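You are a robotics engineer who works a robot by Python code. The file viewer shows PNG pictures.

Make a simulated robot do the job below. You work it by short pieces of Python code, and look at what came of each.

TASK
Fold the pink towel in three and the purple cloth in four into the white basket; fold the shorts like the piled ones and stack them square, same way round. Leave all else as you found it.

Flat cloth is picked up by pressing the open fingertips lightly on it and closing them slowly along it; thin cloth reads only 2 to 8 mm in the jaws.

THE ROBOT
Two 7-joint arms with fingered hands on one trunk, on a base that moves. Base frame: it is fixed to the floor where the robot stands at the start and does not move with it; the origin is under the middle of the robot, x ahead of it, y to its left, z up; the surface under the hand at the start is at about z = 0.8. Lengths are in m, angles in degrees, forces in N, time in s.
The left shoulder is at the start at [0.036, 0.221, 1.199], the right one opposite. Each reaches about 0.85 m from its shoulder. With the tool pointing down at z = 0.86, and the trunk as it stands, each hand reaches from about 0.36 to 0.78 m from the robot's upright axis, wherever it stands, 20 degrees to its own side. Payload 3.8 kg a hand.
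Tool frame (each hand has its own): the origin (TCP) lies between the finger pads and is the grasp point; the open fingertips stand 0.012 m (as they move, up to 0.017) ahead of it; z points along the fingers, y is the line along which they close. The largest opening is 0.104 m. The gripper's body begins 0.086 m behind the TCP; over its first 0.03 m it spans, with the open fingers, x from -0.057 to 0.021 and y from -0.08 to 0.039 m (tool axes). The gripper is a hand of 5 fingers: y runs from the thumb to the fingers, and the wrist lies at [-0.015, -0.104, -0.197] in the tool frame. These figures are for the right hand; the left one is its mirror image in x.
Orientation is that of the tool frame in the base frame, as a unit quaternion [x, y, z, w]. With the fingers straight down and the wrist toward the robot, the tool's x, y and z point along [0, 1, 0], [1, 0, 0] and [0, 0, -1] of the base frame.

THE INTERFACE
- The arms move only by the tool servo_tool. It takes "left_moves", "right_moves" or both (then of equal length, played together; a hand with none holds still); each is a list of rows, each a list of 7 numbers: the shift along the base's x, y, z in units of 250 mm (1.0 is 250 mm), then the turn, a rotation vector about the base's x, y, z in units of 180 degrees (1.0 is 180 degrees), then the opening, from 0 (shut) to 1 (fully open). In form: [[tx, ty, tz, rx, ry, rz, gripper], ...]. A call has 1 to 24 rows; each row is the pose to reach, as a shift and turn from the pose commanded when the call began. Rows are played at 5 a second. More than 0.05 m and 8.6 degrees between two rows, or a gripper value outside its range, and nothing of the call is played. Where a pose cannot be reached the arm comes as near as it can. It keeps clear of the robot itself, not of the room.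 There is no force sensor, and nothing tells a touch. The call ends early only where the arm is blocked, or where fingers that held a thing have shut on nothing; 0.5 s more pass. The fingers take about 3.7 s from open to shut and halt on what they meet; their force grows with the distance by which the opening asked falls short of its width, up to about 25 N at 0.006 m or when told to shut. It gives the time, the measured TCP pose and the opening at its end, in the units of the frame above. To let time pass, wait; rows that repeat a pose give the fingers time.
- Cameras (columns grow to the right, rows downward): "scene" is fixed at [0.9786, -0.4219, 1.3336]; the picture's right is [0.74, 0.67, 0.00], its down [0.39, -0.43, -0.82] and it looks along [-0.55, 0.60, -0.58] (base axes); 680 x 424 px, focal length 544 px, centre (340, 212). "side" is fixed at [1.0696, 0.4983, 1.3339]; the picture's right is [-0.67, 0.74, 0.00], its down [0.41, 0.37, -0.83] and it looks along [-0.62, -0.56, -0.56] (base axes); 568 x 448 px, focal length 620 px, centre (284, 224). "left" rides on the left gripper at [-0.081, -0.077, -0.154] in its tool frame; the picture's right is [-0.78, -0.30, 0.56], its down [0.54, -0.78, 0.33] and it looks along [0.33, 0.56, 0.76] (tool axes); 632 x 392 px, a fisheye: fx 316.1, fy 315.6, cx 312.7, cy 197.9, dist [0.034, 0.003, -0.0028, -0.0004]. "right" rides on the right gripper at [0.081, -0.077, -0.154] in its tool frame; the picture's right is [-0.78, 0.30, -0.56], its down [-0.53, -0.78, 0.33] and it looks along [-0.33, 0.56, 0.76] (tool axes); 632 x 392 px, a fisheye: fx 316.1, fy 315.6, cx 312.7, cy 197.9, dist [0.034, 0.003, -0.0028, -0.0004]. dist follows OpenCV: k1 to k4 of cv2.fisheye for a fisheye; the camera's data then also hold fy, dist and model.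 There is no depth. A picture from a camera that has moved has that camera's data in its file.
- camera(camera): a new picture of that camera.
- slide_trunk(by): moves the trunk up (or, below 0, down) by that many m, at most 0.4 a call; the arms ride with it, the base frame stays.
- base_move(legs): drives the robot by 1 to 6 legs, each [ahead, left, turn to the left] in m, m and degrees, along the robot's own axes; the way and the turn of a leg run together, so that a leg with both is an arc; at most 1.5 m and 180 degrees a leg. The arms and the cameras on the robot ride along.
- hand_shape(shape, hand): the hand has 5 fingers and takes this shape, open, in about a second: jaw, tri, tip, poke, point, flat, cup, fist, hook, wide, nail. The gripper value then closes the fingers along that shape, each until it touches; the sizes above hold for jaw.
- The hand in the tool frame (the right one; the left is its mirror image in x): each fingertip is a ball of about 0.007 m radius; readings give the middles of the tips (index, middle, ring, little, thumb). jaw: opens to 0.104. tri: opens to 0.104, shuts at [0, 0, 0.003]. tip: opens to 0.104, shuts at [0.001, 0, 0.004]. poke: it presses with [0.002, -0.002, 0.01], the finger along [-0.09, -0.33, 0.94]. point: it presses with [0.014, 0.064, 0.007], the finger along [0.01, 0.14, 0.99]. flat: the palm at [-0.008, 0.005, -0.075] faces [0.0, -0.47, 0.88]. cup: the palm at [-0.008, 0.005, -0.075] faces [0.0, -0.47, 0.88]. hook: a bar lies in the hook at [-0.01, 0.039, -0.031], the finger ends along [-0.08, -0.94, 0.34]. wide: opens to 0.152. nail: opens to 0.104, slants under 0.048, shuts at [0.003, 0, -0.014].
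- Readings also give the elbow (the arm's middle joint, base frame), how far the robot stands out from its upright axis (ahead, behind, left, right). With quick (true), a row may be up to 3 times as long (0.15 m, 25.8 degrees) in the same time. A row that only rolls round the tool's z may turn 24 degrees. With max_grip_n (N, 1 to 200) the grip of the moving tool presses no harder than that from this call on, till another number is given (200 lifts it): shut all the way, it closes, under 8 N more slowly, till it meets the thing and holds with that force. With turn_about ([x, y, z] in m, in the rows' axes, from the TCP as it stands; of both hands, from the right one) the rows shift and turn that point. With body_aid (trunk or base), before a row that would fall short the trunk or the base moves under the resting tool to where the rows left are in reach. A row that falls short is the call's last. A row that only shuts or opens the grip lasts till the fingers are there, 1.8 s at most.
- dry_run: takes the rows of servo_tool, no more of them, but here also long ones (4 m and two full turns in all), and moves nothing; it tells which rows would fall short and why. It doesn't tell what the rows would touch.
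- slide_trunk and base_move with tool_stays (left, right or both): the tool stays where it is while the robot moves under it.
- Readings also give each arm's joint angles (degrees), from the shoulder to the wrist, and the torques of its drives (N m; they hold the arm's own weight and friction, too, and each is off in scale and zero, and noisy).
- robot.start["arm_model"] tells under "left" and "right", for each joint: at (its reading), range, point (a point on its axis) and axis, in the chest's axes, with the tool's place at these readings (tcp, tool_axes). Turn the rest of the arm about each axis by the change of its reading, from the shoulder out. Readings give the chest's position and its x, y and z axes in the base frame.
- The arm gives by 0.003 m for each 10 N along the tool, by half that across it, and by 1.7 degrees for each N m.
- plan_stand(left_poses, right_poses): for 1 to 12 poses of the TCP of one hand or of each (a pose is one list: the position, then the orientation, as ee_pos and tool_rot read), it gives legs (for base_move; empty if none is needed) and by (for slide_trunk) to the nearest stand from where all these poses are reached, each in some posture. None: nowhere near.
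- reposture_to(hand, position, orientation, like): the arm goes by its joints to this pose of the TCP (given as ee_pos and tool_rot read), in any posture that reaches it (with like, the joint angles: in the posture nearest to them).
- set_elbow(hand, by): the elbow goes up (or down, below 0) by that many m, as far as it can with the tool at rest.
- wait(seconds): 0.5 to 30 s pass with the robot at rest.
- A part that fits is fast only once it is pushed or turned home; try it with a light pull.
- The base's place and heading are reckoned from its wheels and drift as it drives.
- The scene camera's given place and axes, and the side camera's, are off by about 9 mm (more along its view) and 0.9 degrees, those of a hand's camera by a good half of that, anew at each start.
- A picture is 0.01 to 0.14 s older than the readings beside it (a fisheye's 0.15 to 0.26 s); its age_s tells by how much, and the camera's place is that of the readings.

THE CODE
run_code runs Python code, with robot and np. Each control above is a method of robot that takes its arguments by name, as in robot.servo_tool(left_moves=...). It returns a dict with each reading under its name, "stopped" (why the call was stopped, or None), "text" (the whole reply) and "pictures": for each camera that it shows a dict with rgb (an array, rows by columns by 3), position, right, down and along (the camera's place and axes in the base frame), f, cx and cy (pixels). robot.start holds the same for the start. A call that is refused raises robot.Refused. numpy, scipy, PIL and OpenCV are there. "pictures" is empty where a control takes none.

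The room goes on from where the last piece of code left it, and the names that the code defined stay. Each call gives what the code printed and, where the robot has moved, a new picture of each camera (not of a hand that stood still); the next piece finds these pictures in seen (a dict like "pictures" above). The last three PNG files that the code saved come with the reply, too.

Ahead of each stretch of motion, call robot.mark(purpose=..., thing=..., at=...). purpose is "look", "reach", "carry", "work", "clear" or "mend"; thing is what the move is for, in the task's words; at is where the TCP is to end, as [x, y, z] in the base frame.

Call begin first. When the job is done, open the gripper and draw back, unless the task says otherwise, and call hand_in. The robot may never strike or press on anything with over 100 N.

Request:
begin()

```text
The code runs in /workdir/runs/start0.
t: 0.0
left_ee_pos: [0.3599, 0.3221, 1.0015]
left_tool_rot: [0.709, 0.705, 0.0, -0.002]
left_width: 0.1037
left_shape: jaw
left_fingertips: [[-0.0061, 0.0579, 0.0028], [0.0104, 0.0585, 0.0039], [0.028, 0.0603, -0.0003], [0.0428, 0.0568, -0.0191], [-0.0002, -0.0585, 0.0021]]
left_joint angles: [-4.6, 38.8, 27.7, 144.3, 46.9, -100.2, 17.2]
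left_joint torques: [4.76, 7.23, 3.79, 3.86, -0.25, 0.74, 0.01]
left_elbow: [0.0239, 0.415, 0.979]
right_ee_pos: [0.594, -0.0734, 1.0381]
right_tool_rot: [0.708, 0.707, 0.002, 0.0]
right_width: 0.1037
right_shape: jaw
right_fingertips: [[0.0055, 0.0577, 0.0031], [-0.0105, 0.059, 0.0046], [-0.0277, 0.0588, -0.0002], [-0.0432, 0.0564, -0.0188], [0.0005, -0.0587, 0.0021]]
right_joint angles: [74.1, 26.3, -56.8, 92.1, 40.4, -90.0, 50.2]
right_joint torques: [17.05, 0.03, 8.24, 2.07, -0.62, 0.68, 0.12]
right_elbow: [0.2959, -0.3279, 1.1158]
trunk travel left (down, up): [-0.274, 0.183]
robot x, y, heading: [-0.0016, 0.0017, -0.3]
stands out: [0.67, 0.32, 0.49, 0.4]
chest position: [-0.0041, 0.0001, 1.2025]
chest axes: [[0.996, 0.0, -0.089], [0.0, 1.0, -0.0001], [0.089, 0.0001, 0.996]]
at 0 s; pictures: scene, right, left, side
```

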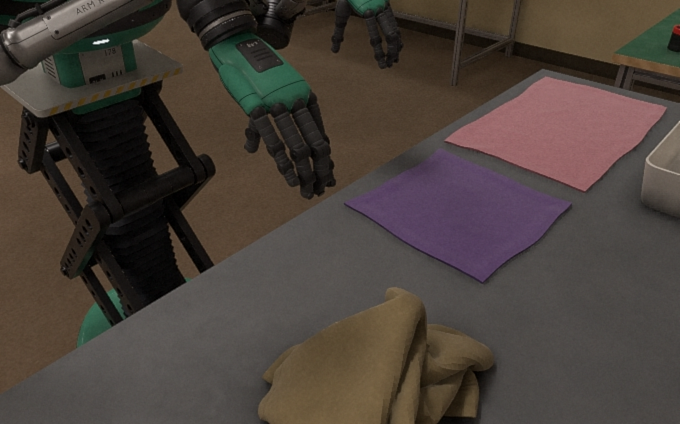

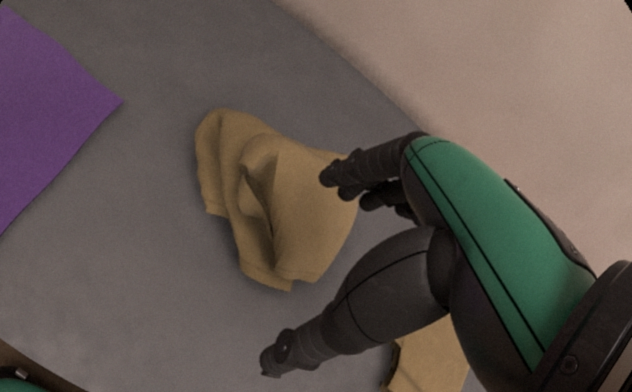

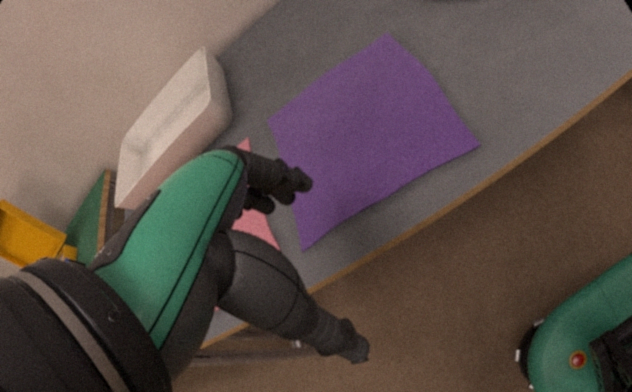

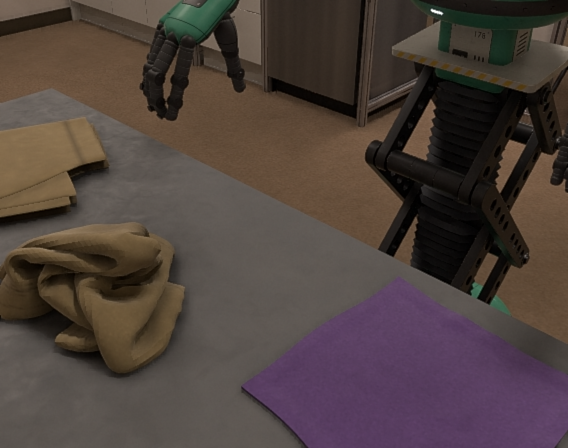

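```python
import numpy as np, cv2, json
from PIL import Image
from scipy.spatial.transform import Rotation as R
S=robot.start
print(S.keys())
for k,p in S['pictures'].items():
    print(k,{a:(b if a!='rgb' else b.shape) for a,b in p.items()})
print(json.dumps(S['arm_model'],default=str))
print(S['text'])
for k,p in S['pictures'].items():
    im=Image.fromarray(p['rgb']); im.save(f'/workdir/s_{k}.png')
import os; print(os.getcwd(), os.listdir('.'))
```

```text
dict_keys(['stopped', 'text', 't', 'left_ee_pos', 'left_tool_rot', 'left_width', 'left_shape', 'left_fingertips', 'left_joint angles', 'left_joint torques', 'left_elbow', 'right_ee_pos', 'right_tool_rot', 'right_width', 'right_shape', 'right_fingertips', 'right_joint angles', 'right_joint torques', 'right_elbow', 'trunk travel left (down, up)', 'robot x, y, heading', 'stands out', 'chest position', 'chest axes', 'pictures', 'arm_model'])
scene {'position': array([ 0.9786, -0.4219,  1.3336]), 'right': array([0.739 , 0.6737, 0.    ]), 'down': array([ 0.3903, -0.4281, -0.8151]), 'along': array([-0.5491,  0.6023, -0.5794]), 'f': 543.9, 'cx': 340.0, 'cy': 212.0, 'age_s': 0.073, 'rgb': (424, 680, 3)}
right {'position': array([0.5166, 0.0072, 1.192 ]), 'right': array([ 0.2922, -0.7789,  0.5549]), 'down': array([-0.7778, -0.5311, -0.336 ]), 'along': array([ 0.5564, -0.3335, -0.761 ]), 'f': 316.1, 'cx': 312.7, 'cy': 197.9, 'fy': 315.6, 'dist': array([ 0.034 ,  0.003 , -0.0028, -0.0004]), 'model': 'fisheye', 'age_s': 0.225, 'rgb': (392, 632, 3)}
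left {'position': array([0.2831, 0.2398, 1.1567]), 'right': array([-0.3038, -0.7723, -0.5579]), 'down': array([-0.7742,  0.5414, -0.3278]), 'along': array([ 0.5552,  0.3323, -0.7624]), 'f': 316.1, 'cx': 312.7, 'cy': 197.9, 'fy': 315.6, 'dist': array([ 0.034 ,  0.003 , -0.0028, -0.0004]), 'model': 'fisheye', 'age_s': 0.228, 'rgb': (392, 632, 3)}
side {'position': array([1.0696, 0.4983, 1.3339]), 'right': array([-0.6712,  0.7413,  0.    ]), 'down': array([ 0.4131,  0.374 , -0.8303]), 'along': array([-0.6155, -0.5573, -0.5573]), 'f': 620.4, 'cx': 284.0, 'cy': 224.0, 'age_s': 0.04, 'rgb': (448, 568, 3)}
{"left": {"at": [-4.64, 38.77, 27.69, 144.26, 46.92, -100.18, 17.16], "range": [[-66.0, 170.0], [-23.0, 147.0], [-147.0, 147.0], [2.0, 144.0], [-164.0, 164.0], [-115.0, 115.0], [-172.0, 172.0]], "point": [[0.0397, 0.152, 0.0003], [0.0397, 0.221, 0.0003], [0.0342, 0.2759, -0.0678], [0.0482, 0.4146, -0.2202], [0.1297, 0.403, -0.1488], [0.2592, 0.3368, 0.0204], [0.2959, 0.3368, -0.0205]], "axis": [[0.0, -1.0, -0.0001], [0.9967, 0.0, -0.0807], [0.0629, -0.6263, 0.777], [0.4184, -0.6903, -0.5902], [-0.5803, 0.2968, -0.7584], [-0.2245, -0.9534, -0.2013], [-0.668, 0.0002, 0.7442]], "slides": [false, false, false, false, false, false, false], "tcp": [0.38, 0.322, -0.1673], "tool_axes": [[0.0052, 1.0, 0.0044], [0.9963, -0.0055, 0.0856], [0.0857, 0.0039, -0.9963]]}, "right": {"at": [74.08, 26.31, -56.8, 92.14, 40.42, -90.0, 50.22], "range": [[-66.0, 170.0], [-23.0, 147.0], [-147.0, 147.0], [2.0, 144.0], [-164.0, 164.0], [-115.0, 115.0], [-172.0, 172.0]], "point": [[0.0397, -0.1522, 0.0002], [0.0397, -0.2212, 0.0002], [0.1153, -0.26, -0.0213], [0.3065, -0.3284, -0.059], [0.3823, -0.2603, -0.0202], [0.4881, -0.0894, 0.0765], [0.5251, -0.0893, 0.0358]], "axis": [[0.0, -1.0, -0.0001], [-0.2742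, 0.0001, -0.9617], [0.8621, -0.4432, -0.2458], [-0.004, -0.4909, 0.8712], [0.4742, 0.7661, 0.4338], [0.5677, -0.6427, 0.5143], [0.6728, 0.0023, -0.7398]], "slides": [false, false, false, false, false, false, false], "tcp": [0.6102, -0.0738, -0.1102], "tool_axes": [[0.0012, 1.0, 0.0043], [0.9957, -0.0016, 0.0921], [0.0921, 0.0041, -0.9957]]}}
t: 0.0
left_ee_pos: [0.3599, 0.3221, 1.0015]
left_tool_rot: [0.709, 0.705, 0.0, -0.002]
left_width: 0.1037
left_shape: jaw
left_fingertips: [[-0.0061, 0.0579, 0.0028], [0.0104, 0.0585, 0.0039], [0.028, 0.0603, -0.0003], [0.0428, 0.0568, -0.0191], [-0.0002, -0.0585, 0.0021]]
left_joint angles: [-4.6, 38.8, 27.7, 144.3, 46.9, -100.2, 17.2]
left_joint torques: [4.76, 7.23, 3.79, 3.86, -0.25, 0.74, 0.01]
left_elbow: [0.0239, 0.415, 0.979]
right_ee_pos: [0.594, -0.0734, 1.0381]
right_tool_rot: [0.708, 0.707, 0.002, 0.0]
right_width: 0.1037
right_shape: jaw
right_fingertips: [[0.0055, 0.0577, 0.0031], [-0.0105, 0.059, 0.0046], [-0.0277, 0.0588, -0.0002], [-0.0432, 0.0564, -0.0188], [0.0005, -0.0587, 0.0021]]
right_joint angles: [74.1, 26.3, -56.8, 92.1, 40.4, -90.0, 50.2]
right_joint torques: [17.05, 0.03, 8.24, 2.07, -0.62, 0.68, 0.12]
right_elbow: [0.2959, -0.3279, 1.1158]
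trunk travel left (down, up): [-0.274, 0.183]
robot x, y, heading: [-0.0016, 0.0017, -0.3]
stands out: [0.67, 0.32, 0.49, 0.4]
chest position: [-0.0041, 0.0001, 1.2025]
chest axes: [[0.996, 0.0, -0.089], [0.0, 1.0, -0.0001], [0.089, 0.0001, 0.996]]
/workdir/runs/start0 ['now.json', '.link', '.new', '.mark', '.shown', 'printed.txt', 'pics']
at 0 s; pictures: s_right.png, s_left.png, s_side.png
```

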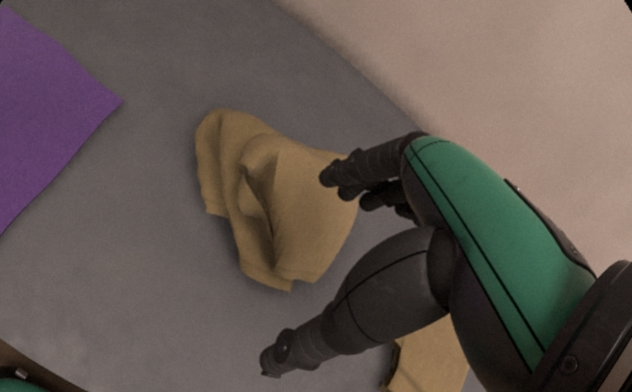

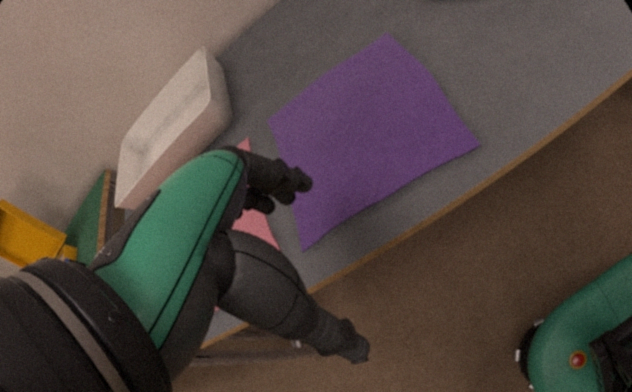

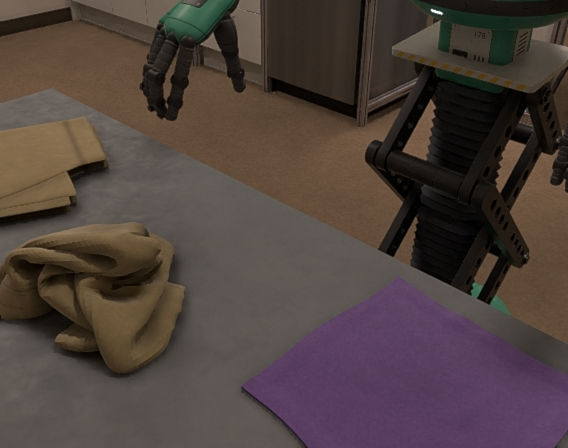

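```python
def proj(p,P):
    P=np.atleast_2d(np.asarray(P,float)); d=P-p['position']
    x=d@p['right']; y=d@p['down']; z=d@p['along']
    if p.get('model')=='fisheye':
        r=np.hypot(x,y); th=np.arctan2(r,z); k=p['dist']
        td=th*(1+k[0]*th**2+k[1]*th**4+k[2]*th**6+k[3]*th**8)
        s=td/np.maximum(r,1e-9)
        u=p['cx']+p['f']*x*s; v=p['cy']+p['fy']*y*s
        u[th>1.5]=-1e4
    else:
        u=p['cx']+p['f']*x/z; v=p['cy']+p['f']*y/z; u[z<=0]=-1e4
    return np.stack([u,v],1)
def ray(p,u,v):
    if p.get('model')=='fisheye':
        a=(u-p['cx'])/p['f']; b=(v-p['cy'])/p['fy']; td=np.hypot(a,b); k=p['dist']; th=td
        for _ in range(20):
            th=td/(1+k[0]*th**2+k[1]*th**4+k[2]*th**6+k[3]*th**8)
        s=np.sin(th)/max(td,1e-9)
        d=a*s*p['right']+b*s*p['down']+np.cos(th)*p['along']
    else:
        d=(u-p['cx'])/p['f']*p['right']+(v-p['cy'])/p['f']*p['down']+p['along']
    return d/np.linalg.norm(d)
def hit(p,u,v,z=0.8):
    d=ray(p,u,v); return p['position']+d*(z-p['position'][2])/d[2]
def tri(*obs):
    A=np.zeros((3,3)); b=np.zeros(3)
    for p,u,v in obs:
        d=ray(p,u,v); M=np.eye(3)-np.outer(d,d); A+=M; b+=M@p['position']
    X=np.linalg.solve(A,b)
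    res=[np.linalg.norm((np.eye(3)-np.outer(ray(p,u,v),ray(p,u,v)))@(X-p['position'])) for p,u,v in obs]
    return X,np.round(res,4)
def ortho(p,xr=(0.3,1.1),yr=(-0.9,0.9),z=0.8,res=0.002,grid=0.1,gain=1.4):
    # picture: up = +x, left = +y
    xs=np.arange(xr[1],xr[0],-res); ys=np.arange(yr[1],yr[0],-res)
    X,Y=np.meshgrid(xs,ys,indexing='ij')
    uv=proj(p,np.stack([X.ravel(),Y.ravel(),np.full(X.size,z)],1)).astype(np.float32)
    im=cv2.remap(p['rgb'],uv[:,0].reshape(X.shape),uv[:,1].reshape(X.shape),cv2.INTER_CUBIC)
    im=np.clip(im.astype(float)*gain,0,255).astype(np.uint8)
    if grid:
        ov=im.copy()
        for x in np.arange(np.ceil(xr[0]/grid-1e-6)*grid,xr[1]+1e-6,grid):
            r=int(round((xr[1]-x)/res)); cv2.line(ov,(0,r),(im.shape[1],r),(0,255,255),1); cv2.putText(im,f'{x:.2f}',(2,r-2),0,0.4,(255,255,0),1); cv2.putText(ov,f'{x:.2f}',(2,r-2),0,0.4,(255,255,0),1)
        for y in np.arange(np.ceil(yr[0]/grid-1e-6)*grid,yr[1]+1e-6,grid):
            c=int(round((yr[1]-y)/res)); cv2.line(ov,(c,0),(c,im.shape[0]),(0,255,255),1); cv2.putText(im,f'{y:.2f}',(c+2,12),0,0.4,(255,255,0),1); cv2.putText(ov,f'{y:.2f}',(c+2,12),0,0.4,(255,255,0),1)
        im=cv2.addWeighted(im,0.75,ov,0.25,0)
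    return im
def save(im,n): Image.fromarray(im).save(n+'.png')
def crop(p,u0,v0,u1,v1,s=3,gain=1.4):
    im=p['rgb'][v0:v1,u0:u1]; im=cv2.resize(im,None,fx=s,fy=s,interpolation=cv2.INTER_CUBIC)
    return np.clip(im.astype(float)*gain,0,255).astype(np.uint8)
P0=S['pictures']
save(np.vstack([ortho(P0['scene']),ortho(P0['side'])]),'o1')
save(np.vstack([ortho(P0['left']),ortho(P0['right'])]),'o2')
save(crop(P0['side'],0,70,220,390,4),'c1')
print(tri((P0['scene'],345,204),(P0['side'],399,277),(P0['left'],480,146)))
print(tri((P0['scene'],483,281),(P0['side'],243,388),(P0['left'],388,34),(P0['right'],123,101)))
print(tri((P0['scene'],571,205),(P0['left'],267,120)))
print(tri((P0['scene'],439,151),(P0['left'],303,251)))
```

```text
(array([0.46238758, 0.16305416, 0.79504199]), array([0.004 , 0.0024, 0.0028]))
(array([0.74678024, 0.14965944, 0.80005531]), array([0.0082, 0.0048, 0.0053, 0.0113]))
(array([0.75360426, 0.4214026 , 0.80064782]), array([0.0034, 0.0034]))
(array([0.47387557, 0.43622422, 0.79689398]), array([0.005, 0.005]))
at 0 s; pictures: o1.png, o2.png, c1.png
```

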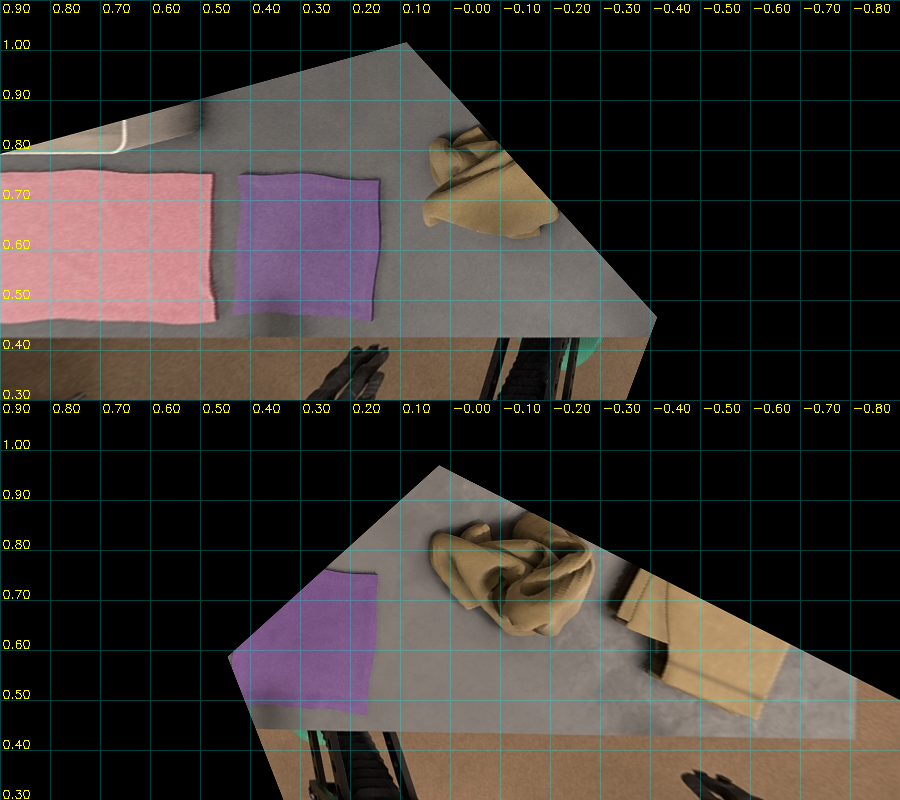

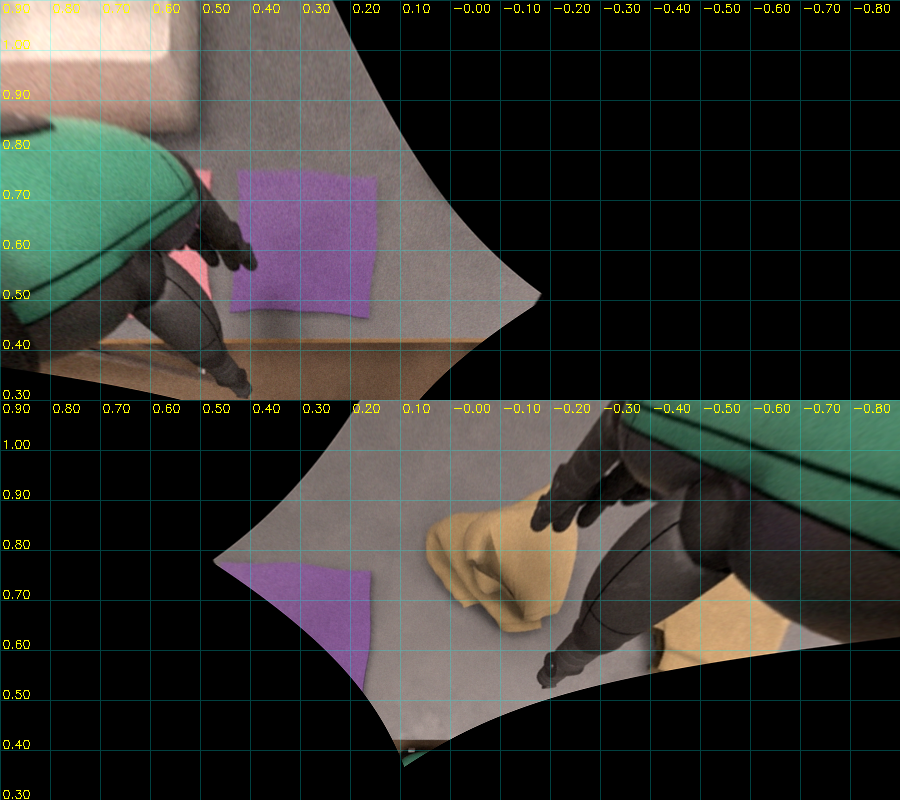

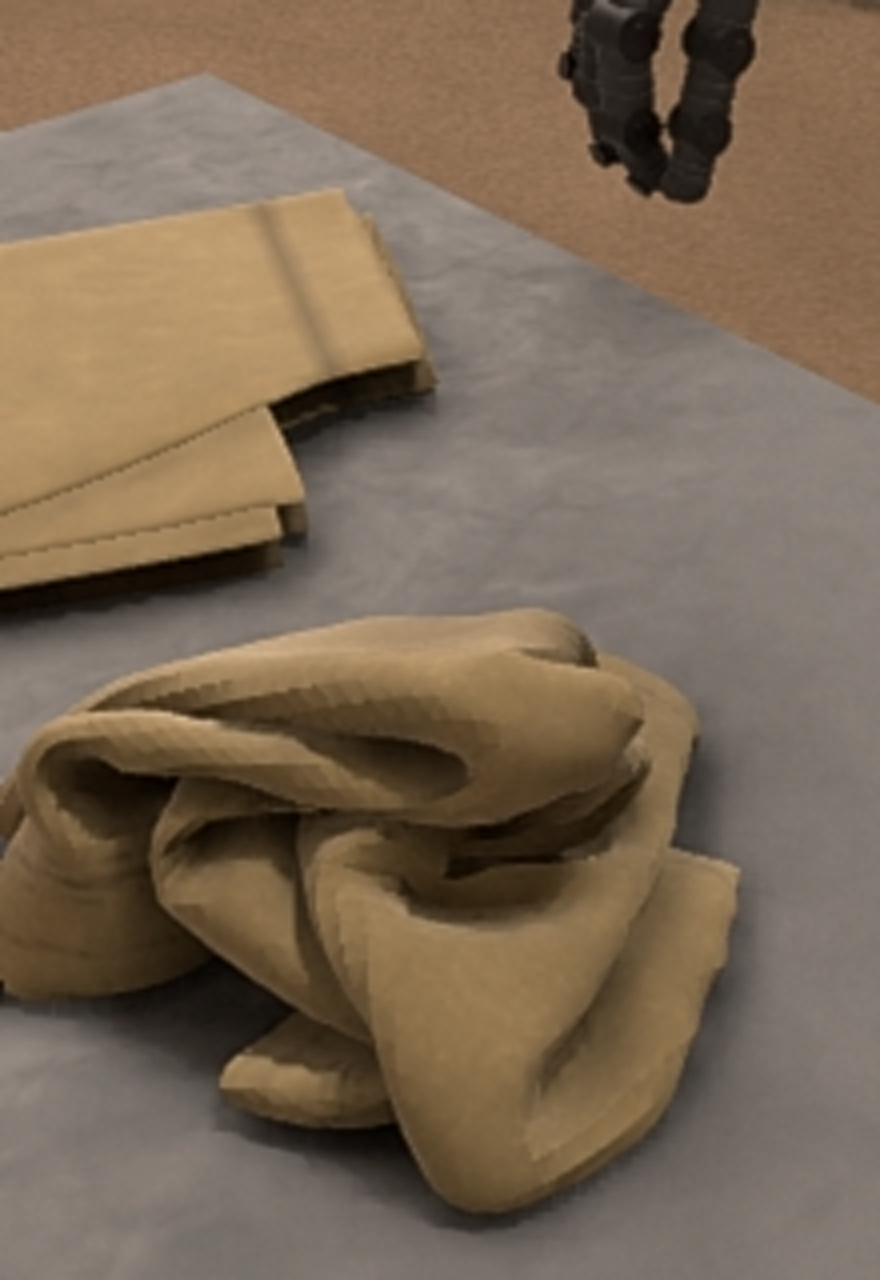

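```python
save(crop(P0['scene'],420,50,680,240,4),'c1')
save(crop(P0['left'],60,20,330,260,4),'c2')
save(ortho(P0['scene'],xr=(0.35,1.1),yr=(0.05,1.15),res=0.001),'o1')
for uv in [(444,140),(545,76),(667,107),(586,190),(543,69)]: print(uv,hit(P0['scene'],*uv,0.8))
```

```text
(444, 140) [0.45862331 0.46964904 0.8       ]
(545, 76) [0.45555479 0.94662097 0.8       ]
(667, 107) [0.75083167 0.95618728 0.8       ]
(586, 190) [0.75337012 0.4807198  0.8       ]
(543, 69) [0.42921305 0.9903746  0.8       ]
at 0 s; pictures: c1.png, c2.png, o1.png
```

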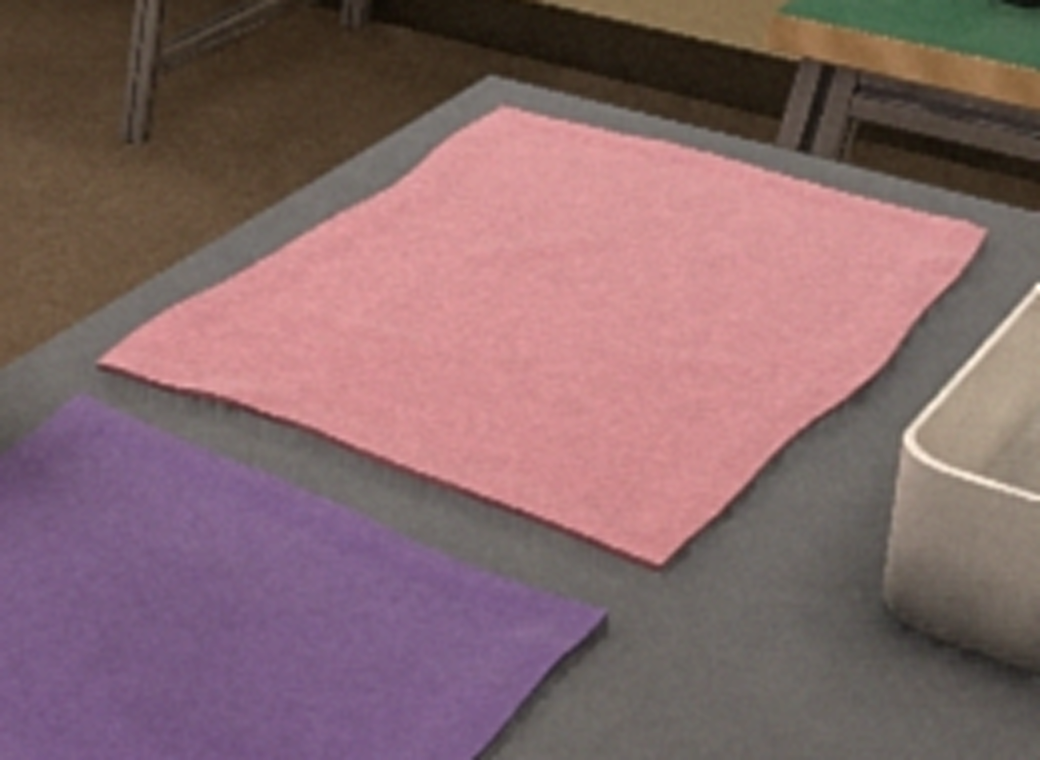

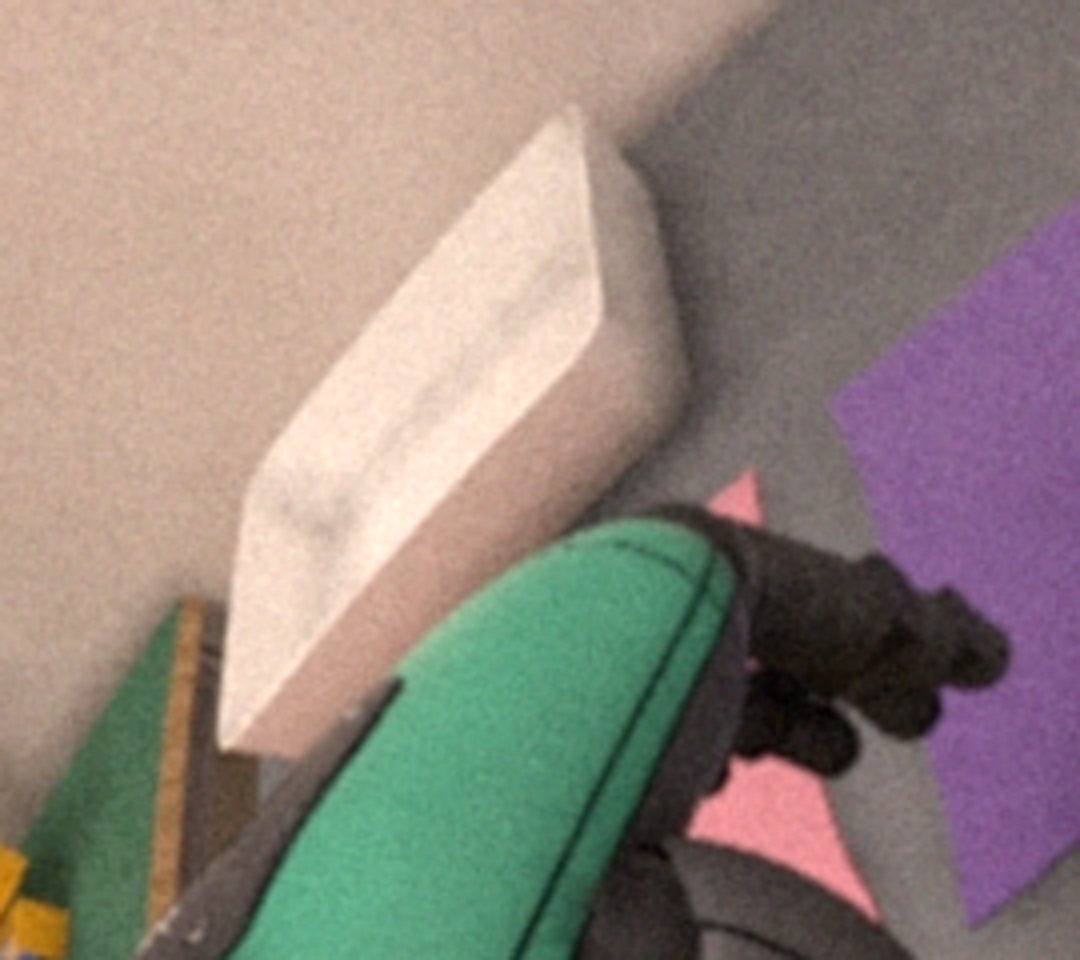

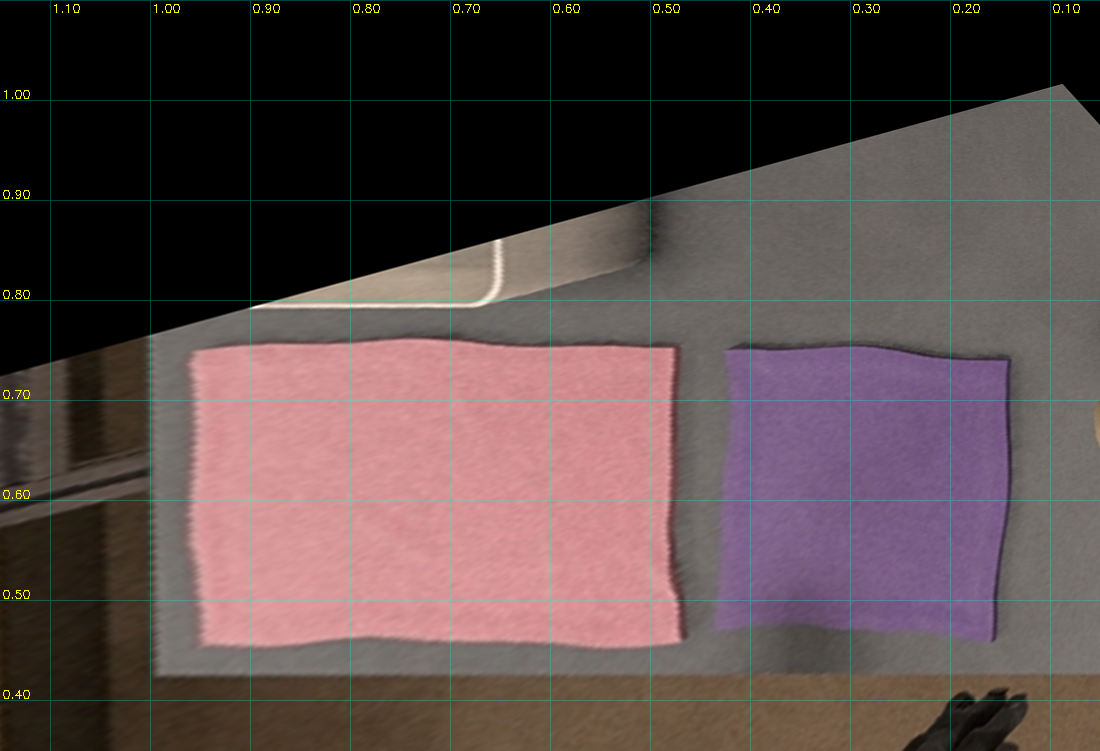

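```python
import time
X,res=tri((P0['scene'],420+910/4,50+440/4),(P0['left'],60+602/4,20+318/4)); print(X,res)
zr=X[2]
for uv in [(602,318),(572,102),(255,475),(222,748)]: print(hit(P0['left'],60+uv[0]/4,20+uv[1]/4,zr))
for uv in [(690,385),(660,430),(650,200),(620,150)]: print(hit(P0['left'],60+uv[0]/4,20+uv[1]/4,0.8))
for uv in [(280,0),(215,50)]: print('wall',hit(P0['left'],*uv,0.8))
for uv in [(280,0),(420,130)]: print('wall',hit(P0['right'],*uv,0.8))
save(ortho(P0['left'],xr=(0.3,1.4),yr=(0.0,1.6),z=zr,res=0.002),'o1')
save(np.hstack([ortho(P0['left'],xr=(-0.5,1.0),yr=(-0.6,1.6),z=0.0,res=0.004,grid=0.2),ortho(P0['scene'],xr=(-0.5,1.0),yr=(-0.2,2.5),z=0.0,res=0.004,grid=0.2)]),'o2')
def Rt(yaw=0,pitch=0,roll=0):
    # fingers down, wrist toward -x; pitch>0: fingers point ahead; yaw about base z
    B=np.array([[0,1,0],[1,0,0],[0,0,-1]],float).T
    return R.from_euler('z',yaw,degrees=True)*R.from_euler('y',-pitch,degrees=True)*R.from_euler('x',roll,degrees=True)*R.from_matrix(B)
def pose(p,r): return list(map(float,p))+list(map(float,r.as_quat()))
print(Rt().as_quat())
print(robot.plan_stand(left_poses=[pose([0.97,0.83,0.83],Rt(-30))],right_poses=[pose([0.97,0.56,0.83],Rt(30))]))
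```

```text
[0.82785875 0.48928729 0.88481317] [0.0024 0.0024]
[0.82320607 0.48630711 0.88481317]
[1.08949796 0.49061862 0.88481317]
[1.08499728 0.88160815 0.88481317]
[0.81846899 0.88419973 0.88481317]
[0.85462955 0.50422414 0.8       ]
[0.84134613 0.53136061 0.8       ]
[1.0713856  0.50583608 0.8       ]
[1.17780536 0.52467983 0.8       ]
wall [1.16616002 0.26785966 0.8       ]
wall [1.22388409 0.51996642 0.8       ]
wall [1.23736532 0.09947568 0.8       ]
wall [ 1.18992366 -0.38824377  0.8       ]
[0.70710678 0.70710678 0.         0.        ]
{'stopped': None, 'text': 'legs: [[0.3, 0.675, 0.0]]\nby: -0.1', 'legs': [[0.3, 0.675, 0.0]], 'by': -0.1, 'pictures': {}}
at 0 s; pictures: scene, side, o1.png, o2.png
```

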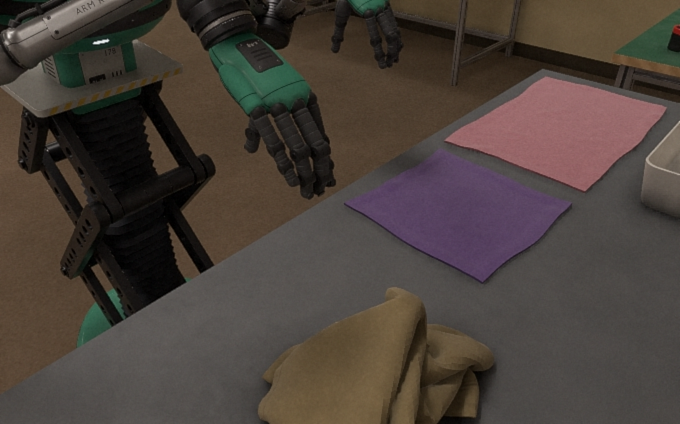

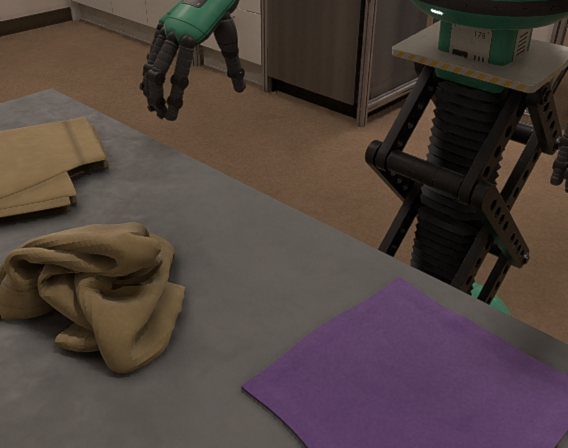

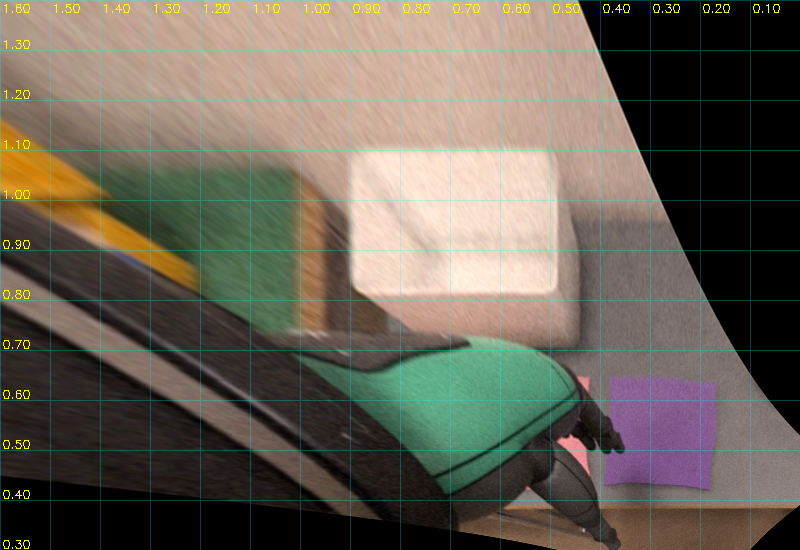

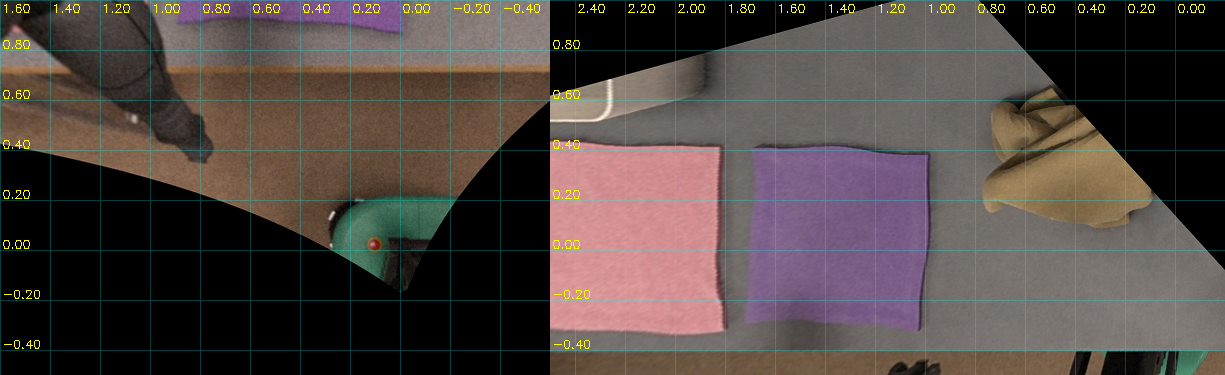

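```python
save(crop(P0['scene'],0,0,260,360,3,1.8),'c1')
save(crop(P0['side'],340,0,568,330,3,1.8),'c2')
```

```text
at 0 s; pictures: c1.png, c2.png
```

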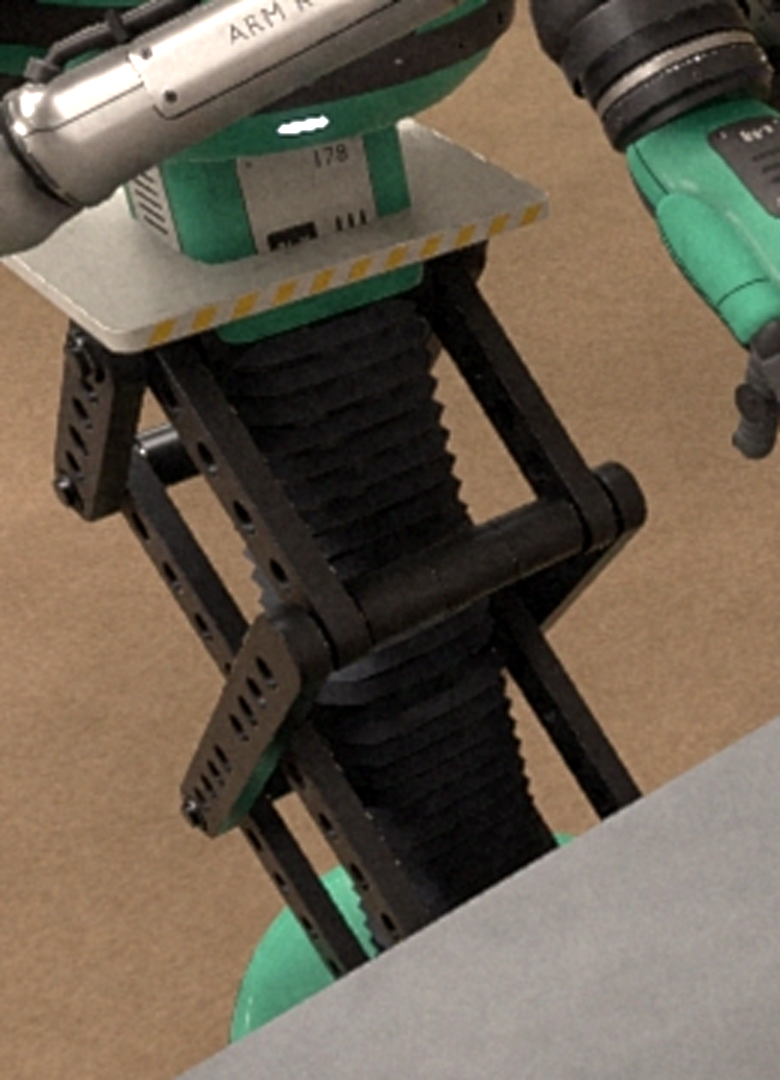

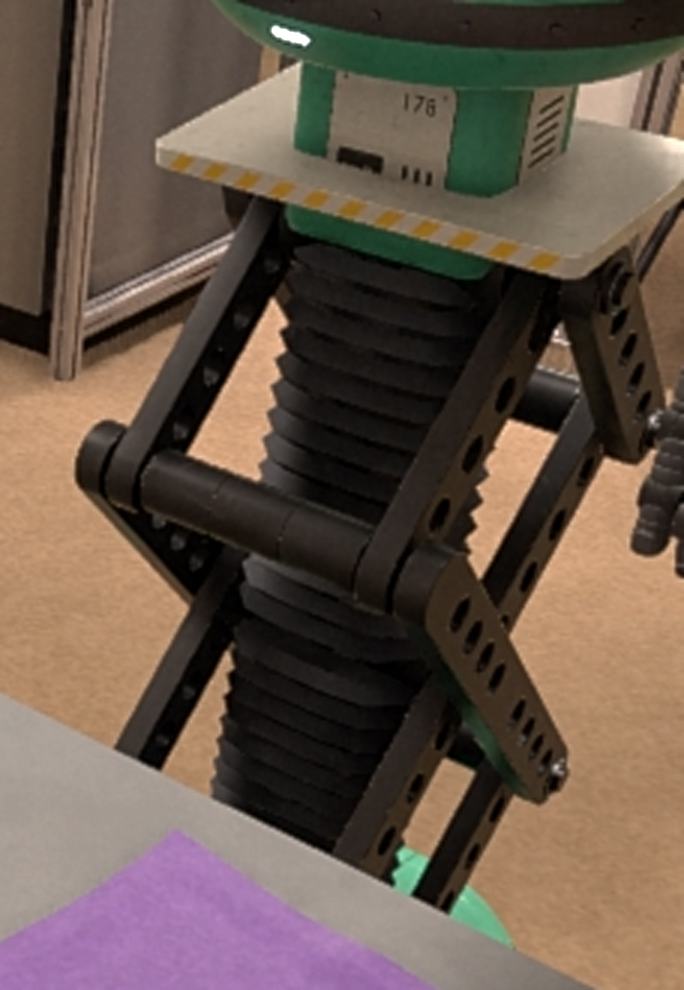

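```python
sc=lambda u,v:(P0['scene'],u/3,v/3); sd=lambda u,v:(P0['side'],340+u/3,v/3)
print('bar right',tri(sc(305,650),sd(100,455)))
print('bar left',tri(sc(620,497),sd(425,585)))
print('plate r',tri(sc(125,338),sd(160,148)))
print('plate l',tri(sc(545,200),sd(575,265)))
AM=S['arm_model']
def fk(side,q):
    m=AM[side]; T=np.eye(4); pts=[]
    for i in range(7):
        a=np.array(m['axis'][i]); a/=np.linalg.norm(a); p=np.array(m['point'][i])
        pts.append(T[:3,:3]@p+T[:3,3])
        Rm=R.from_rotvec(a*np.radians(q[i]-m['at'][i])).as_matrix()
        Ti=np.eye(4); Ti[:3,:3]=Rm; Ti[:3,3]=p-Rm@p; T=T@Ti
    return T[:3,:3]@np.array(m['tcp'])+T[:3,3], T[:3,:3]@np.array(m['tool_axes']).T, np.array(pts)
from scipy.optimize import least_squares
def chest(bx=0,by=0,hd=0,dz=0):
    Rz=R.from_euler('z',hd,degrees=True).as_matrix()
    return np.array([bx,by,0])+Rz@np.array([-0.0025,0,1.2025+dz]), Rz@np.array(S['chest axes']).T
def ik(side,p,r,ch,q0=None,w=0.0005):
    c,C=ch; pl=C.T@(np.array(p)-c); Rl=C.T@r.as_matrix()
    rg=np.array(AM[side]['range']); lo,hi=rg[:,0]+2,rg[:,1]-2
    if q0 is None: q0=np.array([40,35,-20,90,40,-80,30.])
    q0=np.clip(q0,lo+.1,hi-.1)
    def f(q):
        a,b,_=fk(side,q)
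        return np.r_[a-pl,0.2*R.from_matrix(b@Rl.T).as_rotvec(),w*np.radians(q-q0)]
    s=least_squares(f,q0,bounds=(lo,hi),x_scale=50,max_nfev=60)
    e=f(s.x); pts=fk(side,s.x)[2]@C.T+c
    return s.x,np.linalg.norm(e[:3]),np.degrees(np.linalg.norm(e[3:6])/0.2),pts
np.set_printoptions(precision=3,suppress=True,linewidth=160)
for side,p,yaw in [('right',[0.73,0.5,0.815],90),('right',[0.73,0.93,0.815],90),('left',[0.485,0.5,0.815],-90),('left',[0.485,0.93,0.815],-90),('left',[0.73,0.5,0.815],-90),('left',[0.73,0.93,0.815],-90),('right',[0.485,0.5,0.815],90),('right',[0.485,0.93,0.815],90)]:
    q,e,a,pts=ik(side,p,Rt(yaw),chest(0.12,0.71,0,0))
    print(side,p,yaw,q.round(0),round(e,4),round(a,1),pts[3],pts[5])
```

```text
bar right (array([ 0.1170855 , -0.12153987,  0.75485352]), array([0.0018, 0.0018]))
bar left (array([0.11149269, 0.11668586, 0.7514557 ]), array([0.0025, 0.0025]))
plate r (array([ 0.04949216, -0.14030714,  0.94464303]), array([0.0009, 0.0009]))
plate l (array([0.04556303, 0.13790785, 0.94194025]), array([0.003, 0.003]))
right [0.73, 0.5, 0.815] 90 [  72.   11.  -28.   11.   68.  -83. -103.] 0.0005 0.1 [0.433 0.444 1.11 ] [0.744 0.396 1.012]
right [0.73, 0.93, 0.815] 90 [ 75. -21. -89.  15. 113. -44. -69.] 0.0432 11.0 [0.404 0.621 1.111] [0.67  0.791 1.016]
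left [0.485, 0.5, 0.815] -90 [ 41.  -3. -61.  81.  47. -68. -29.] 0.0 0.0 [0.339 0.889 0.973] [0.5   0.604 1.012]
left [0.485, 0.93, 0.815] -90 [  6.  48. -12. 110.  81. -81. -68.] 0.0 0.0 [0.189 1.143 0.999] [0.5   1.034 1.012]
left [0.73, 0.5, 0.815] -90 [ 76. -21. -89.  14. 114. -46. -71.] 0.0401 10.4 [0.404 0.799 1.112] [0.674 0.636 1.017]
left [0.73, 0.93, 0.815] -90 [  72.   13.  -33.   11.   73.  -83. -103.] 0.0012 0.4 [0.433 0.98  1.111] [0.742 1.034 1.013]
right [0.485, 0.5, 0.815] 90 [  6.  45. -12. 111.  78. -83. -67.] 0.0 0.0 [0.19  0.287 0.988] [0.5   0.396 1.012]
right [0.485, 0.93, 0.815] 90 [ 41.  -5. -61.  79.  47. -68. -29.] 0.0 0.0 [0.339 0.54  0.975] [0.5   0.826 1.012]
at 0 s; pictures: none, as the robot has not moved
```

```python
def show(ch,lst):
    for side,p,ypr in lst:
        q,e,a,pts=ik(side,p,Rt(*ypr),ch)
        print(side,p,ypr,q.round(0),round(e,4),round(a,1),'elb',pts[3].round(2),'wr',pts[5].round(2))
for dz in (0,-0.08):
  print(dz)
  show(chest(0.2,0.71,0,dz),[('right',[0.73,0.5,0.815],(90,)),('right',[0.73,0.93,0.815],(90,)),('right',[0.73,0.93,0.815],(70,)),('left',[0.485,0.5,0.815],(-90,)),('left',[0.485,0.65,0.95],(-90,)),('left',[0.485,0.93,0.815],(-90,)),('left',[0.485,0.79,0.95],(-90,)),
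   ('right',[0.96,0.56,0.83],(30,)),('right',[0.96,0.56,0.83],(30,20)),('left',[0.96,0.83,0.83],(-30,20)),('left',[0.93,0.83,0.83],(-30,10)),('left',[0.93,0.83,0.83],(0,0))])
```

```text
0
right [0.73, 0.5, 0.815] (90,) [ 43.  29. -26.  67.  75. -88. -79.] 0.0 0.0 elb [0.42 0.36 1.01] wr [0.74 0.4  1.01]
right [0.73, 0.93, 0.815] (90,) [ 74. -21. -89.  21. 109. -50. -62.] 0.0087 2.4 elb [0.48 0.62 1.11] wr [0.73 0.82 1.01]
right [0.73, 0.93, 0.815] (70,) [ 59. -21. -48.  35.  46. -54. -33.] 0.0 0.0 elb [0.46 0.61 1.06] wr [0.71 0.83 1.01]
left [0.485, 0.5, 0.815] (-90,) [ 37.   2. -69.  96.  41. -69. -16.] 0.0 0.0 elb [0.4  0.91 0.96] wr [0.5  0.6  1.01]
left [0.485, 0.65, 0.95] (-90,) [ 40.  23. -52. 129.  59. -87. -11.] 0.0 0.0 elb [0.41 1.02 0.98] wr [0.5  0.75 1.15]
left [0.485, 0.93, 0.815] (-90,) [-12.  75. -13. 125.  94. -55. -66.] 0.0 0.0 elb [0.24 1.21 1.11] wr [0.5  1.03 1.01]
left [0.485, 0.79, 0.95] (-90,) [ 21.  46. -26. 140.  76. -87. -28.] 0.0 0.0 elb [0.32 1.13 1.  ] wr [0.5  0.89 1.15]
right [0.96, 0.56, 0.83] (30,) [ 74.   2. -35.  11.  56. -41. -36.] 0.0233 5.5 elb [0.52 0.49 1.12] wr [0.84 0.5  1.03]
right [0.96, 0.56, 0.83] (30, 20) [ 70.   5. -31.  11.  84. -31. -65.] 0.003 0.6 elb [0.51 0.48 1.1 ] wr [0.82 0.47 0.98]
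left [0.96, 0.83, 0.83] (-30, 20) [ 70.   3. -36.  11.  85. -28. -61.] 0.0027 0.5 elb [0.51 0.93 1.1 ] wr [0.82 0.92 0.98]
left [0.93, 0.83, 0.83] (-30, 10) [ 62.   6. -29.  31.  51. -42. -32.] 0.0 0.0 elb [0.5  0.95 1.06] wr [0.82 0.91 1.01]
left [0.93, 0.83, 0.83] (0, 0) [ 69.  -0. -38.  24.  22. -48.  20.] 0.0 0.0 elb [0.51 0.91 1.09] wr [0.83 0.85 1.03]
-0.08
right [0.73, 0.5, 0.815] (90,) [ 47.  32. -24.  75.  77. -95. -71.] 0.0 0.0 elb [0.43 0.35 0.95] wr [0.74 0.4  1.01]
right [0.73, 0.93, 0.815] (90,) [ 78. -21. -69.  24.  88. -62. -55.] 0.0001 0.0 elb [0.49 0.62 1.05] wr [0.74 0.83 1.01]
right [0.73, 0.93, 0.815] (70,) [ 69. -12. -64.  49.  62. -59. -19.] 0.0 0.0 elb [0.49 0.58 1.01] wr [0.71 0.83 1.01]
left [0.485, 0.5, 0.815] (-90,) [ 45.   1. -68. 103.  46. -77.  -8.] 0.0 0.0 elb [0.43 0.91 0.9 ] wr [0.5  0.6  1.01]
left [0.485, 0.65, 0.95] (-90,) [ 49.  17. -46. 130.  68. -97.  -4.] 0.0 0.0 elb [0.45 1.   0.93] wr [0.5  0.75 1.15]
left [0.485, 0.93, 0.815] (-90,) [ 29.  94. -47. 133. 112. -49. -65.] 0.0 0.0 elb [0.26 1.22 1.13] wr [0.5  1.03 1.01]
left [0.485, 0.79, 0.95] (-90,) [  34.   38.  -20.  141.   85. -100.  -17.] 0.0 0.0 elb [0.37 1.1  0.92] wr [0.5  0.89 1.15]
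right [0.96, 0.56, 0.83] (30,) [ 82.   3. -45.  11.  63. -49. -33.] 0.0126 3.4 elb [0.53 0.49 1.07] wr [0.85 0.5  1.02]
right [0.96, 0.56, 0.83] (30, 20) [ 62.  11. -22.  39.  55. -43. -37.] 0.0 0.0 elb [0.5  0.45 0.99] wr [0.82 0.46 0.98]
left [0.96, 0.83, 0.83] (-30, 20) [ 64.  10. -29.  40.  56. -41. -32.] 0.0 0.0 elb [0.5  0.97 0.99] wr [0.82 0.93 0.98]
left [0.93, 0.83, 0.83] (-30, 10) [ 63.  11. -30.  47.  46. -53. -21.] 0.0 0.0 elb [0.5  0.97 0.99] wr [0.82 0.91 1.01]
left [0.93, 0.83, 0.83] (0, 0) [ 70.   6. -40.  41.  24. -62.  23.] 0.0 0.0 elb [0.51 0.94 1.01] wr [0.83 0.85 1.03]
at 0 s; pictures: none, as the robot has not moved
```

```python
from scipy.interpolate import PchipInterpolator
from scipy.spatial.transform import Slerp
cmd={}; last={}
def sync(r,keepg=True):
    global last; last=r
    for s in ('left','right'):
        g=cmd[s][2] if (s in cmd and keepg) else 1.0
        cmd[s]=(np.array(r[s+'_ee_pos'],float),R.from_quat(r[s+'_tool_rot']),g)
sync(S,False)
def brief(r):
    print('t',r['t'],'stopped',r['stopped'],'base',r['robot x, y, heading'],'chest',r['chest position'])
    for s in ('left','right'):
        print(' ',s,np.array(r[s+'_ee_pos']).round(4).tolist(),'err mm',((np.array(r[s+'_ee_pos'])-cmd[s][0])*1000).round(1),'rot err %.1f'%np.degrees((R.from_quat(r[s+'_tool_rot'])*cmd[s][1].inv()).magnitude()),'w',r[s+'_width'],'q',r[s+'_joint angles'],'tq',r[s+'_joint torques'])
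def path(start,wps,ns):
    # wps: list of (p,R,g); ns: rows for each leg. smooth in position
    pts=[start]+list(wps); t=np.r_[0,np.cumsum(ns)]
    Pp=np.array([w[0] for w in pts],float); tt=np.arange(1,t[-1]+1)
    pos=PchipInterpolator(t,Pp)(tt) if len(pts)>2 else Pp[0]+np.outer(tt/t[-1],Pp[1]-Pp[0])
    rot=Slerp(t,R.concatenate([w[1] for w in pts]))(tt)
    g=np.interp(tt,t,[w[2] for w in pts])
    return [(pos[i],rot[i],float(g[i])) for i in range(len(tt))]
def rows_of(s,lst):
    p0,r0,_=cmd[s]
    return [[*map(float,(p-p0)/0.25),*map(float,(r*r0.inv()).as_rotvec()/np.pi),float(np.clip(g,0,1))] for p,r,g in lst]
def steps(s,lst):
    a=[cmd[s]]+list(lst)
    return max(np.linalg.norm(a[i+1][0]-a[i][0]) for i in range(len(lst))), max(np.degrees((a[i+1][1]*a[i][1].inv()).magnitude()) for i in range(len(lst)))
def play(L=None,Rr=None,quiet=False,**kw):
    global last
    n=len(L if L is not None else Rr); k=3 if kw.get('quick') else 1
    for s,l in (('left',L),('right',Rr)):
        if l is not None:
            a,b=steps(s,l); assert a<0.0499*k and b<8.55*k,(s,a,b); assert len(l)==n
    nch=int(np.ceil(n/24)); sz=int(np.ceil(n/nch))
    for i in range(0,n,sz):
        args=dict(kw)
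        if L is not None: args['left_moves']=rows_of('left',L[i:i+sz])
        if Rr is not None: args['right_moves']=rows_of('right',Rr[i:i+sz])
        r=robot.servo_tool(**args); last=r
        if L is not None: cmd['left']=L[i:i+sz][-1]
        if Rr is not None: cmd['right']=Rr[i:i+sz][-1]
        if r['stopped'] or 'short' in r['text']:
            print('!!',r['text']); brief(r); sync(r); raise RuntimeError('stopped')
    if not quiet: brief(r)
    return r
def dry(L=None,Rr=None):
    n=len(L if L is not None else Rr); idx=np.unique(np.round(np.linspace(0,n-1,min(n,24))).astype(int))
    args={}
    if L is not None: args['left_moves']=rows_of('left',[L[i] for i in idx])
    if Rr is not None: args['right_moves']=rows_of('right',[Rr[i] for i in idx])
    r=robot.dry_run(**args); print(r['text']); return r
def W(x,y,z,yaw=0,pitch=0,roll=0,g=1.0): return (np.array([x,y,z],float),Rt(yaw,pitch,roll),g)
robot.mark(purpose='reach',thing='pink towel',at=[0.73,0.5,0.82])
r=robot.base_move(legs=[[0.188,0.71,0.3]]); sync(r); print(r['text'])
```

```text
t: 4.2
left_ee_pos: [0.5548, 1.0328, 1.0017]
left_tool_rot: [0.716, 0.698, 0.001, -0.003]
left_width: 0.1037
left_shape: jaw
left_fingertips: [[-0.0061, 0.0579, 0.0028], [0.0104, 0.0585, 0.0039], [0.028, 0.0603, -0.0003], [0.0428, 0.0568, -0.0191], [-0.0002, -0.0585, 0.0021]]
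left_joint angles: [-4.7, 38.8, 27.6, 144.2, 46.9, -100.1, 17.1]
left_joint torques: [4.57, 7.6, 3.78, 3.7, -0.34, 0.71, 0.05]
left_elbow: [0.221, 1.133, 0.979]
right_ee_pos: [0.7814, 0.6322, 1.038]
right_tool_rot: [0.714, 0.7, 0.003, -0.001]
right_width: 0.1037
right_shape: jaw
right_fingertips: [[0.0055, 0.0577, 0.0031], [-0.0105, 0.059, 0.0046], [-0.0277, 0.0588, -0.0002], [-0.0432, 0.0564, -0.0188], [0.0005, -0.0587, 0.0021]]
right_joint angles: [74.1, 26.3, -56.8, 92.1, 40.4, -90.0, 50.2]
right_joint torques: [17.05, 0.04, 8.21, 2.54, -0.59, 0.78, 0.08]
right_elbow: [0.4781, 0.385, 1.1161]
trunk travel left (down, up): [-0.274, 0.182]
robot x, y, heading: [0.19, 0.717, -0.9]
stands out: [0.67, 0.34, 0.49, 0.4]
chest position: [0.1843, 0.7177, 1.2023]
chest axes: [[0.9959, -0.0193, -0.0887], [0.0195, 0.9998, 0.0012], [0.0887, -0.0029, 0.9961]]
at 4 s; pictures: scene, right, left, side
```

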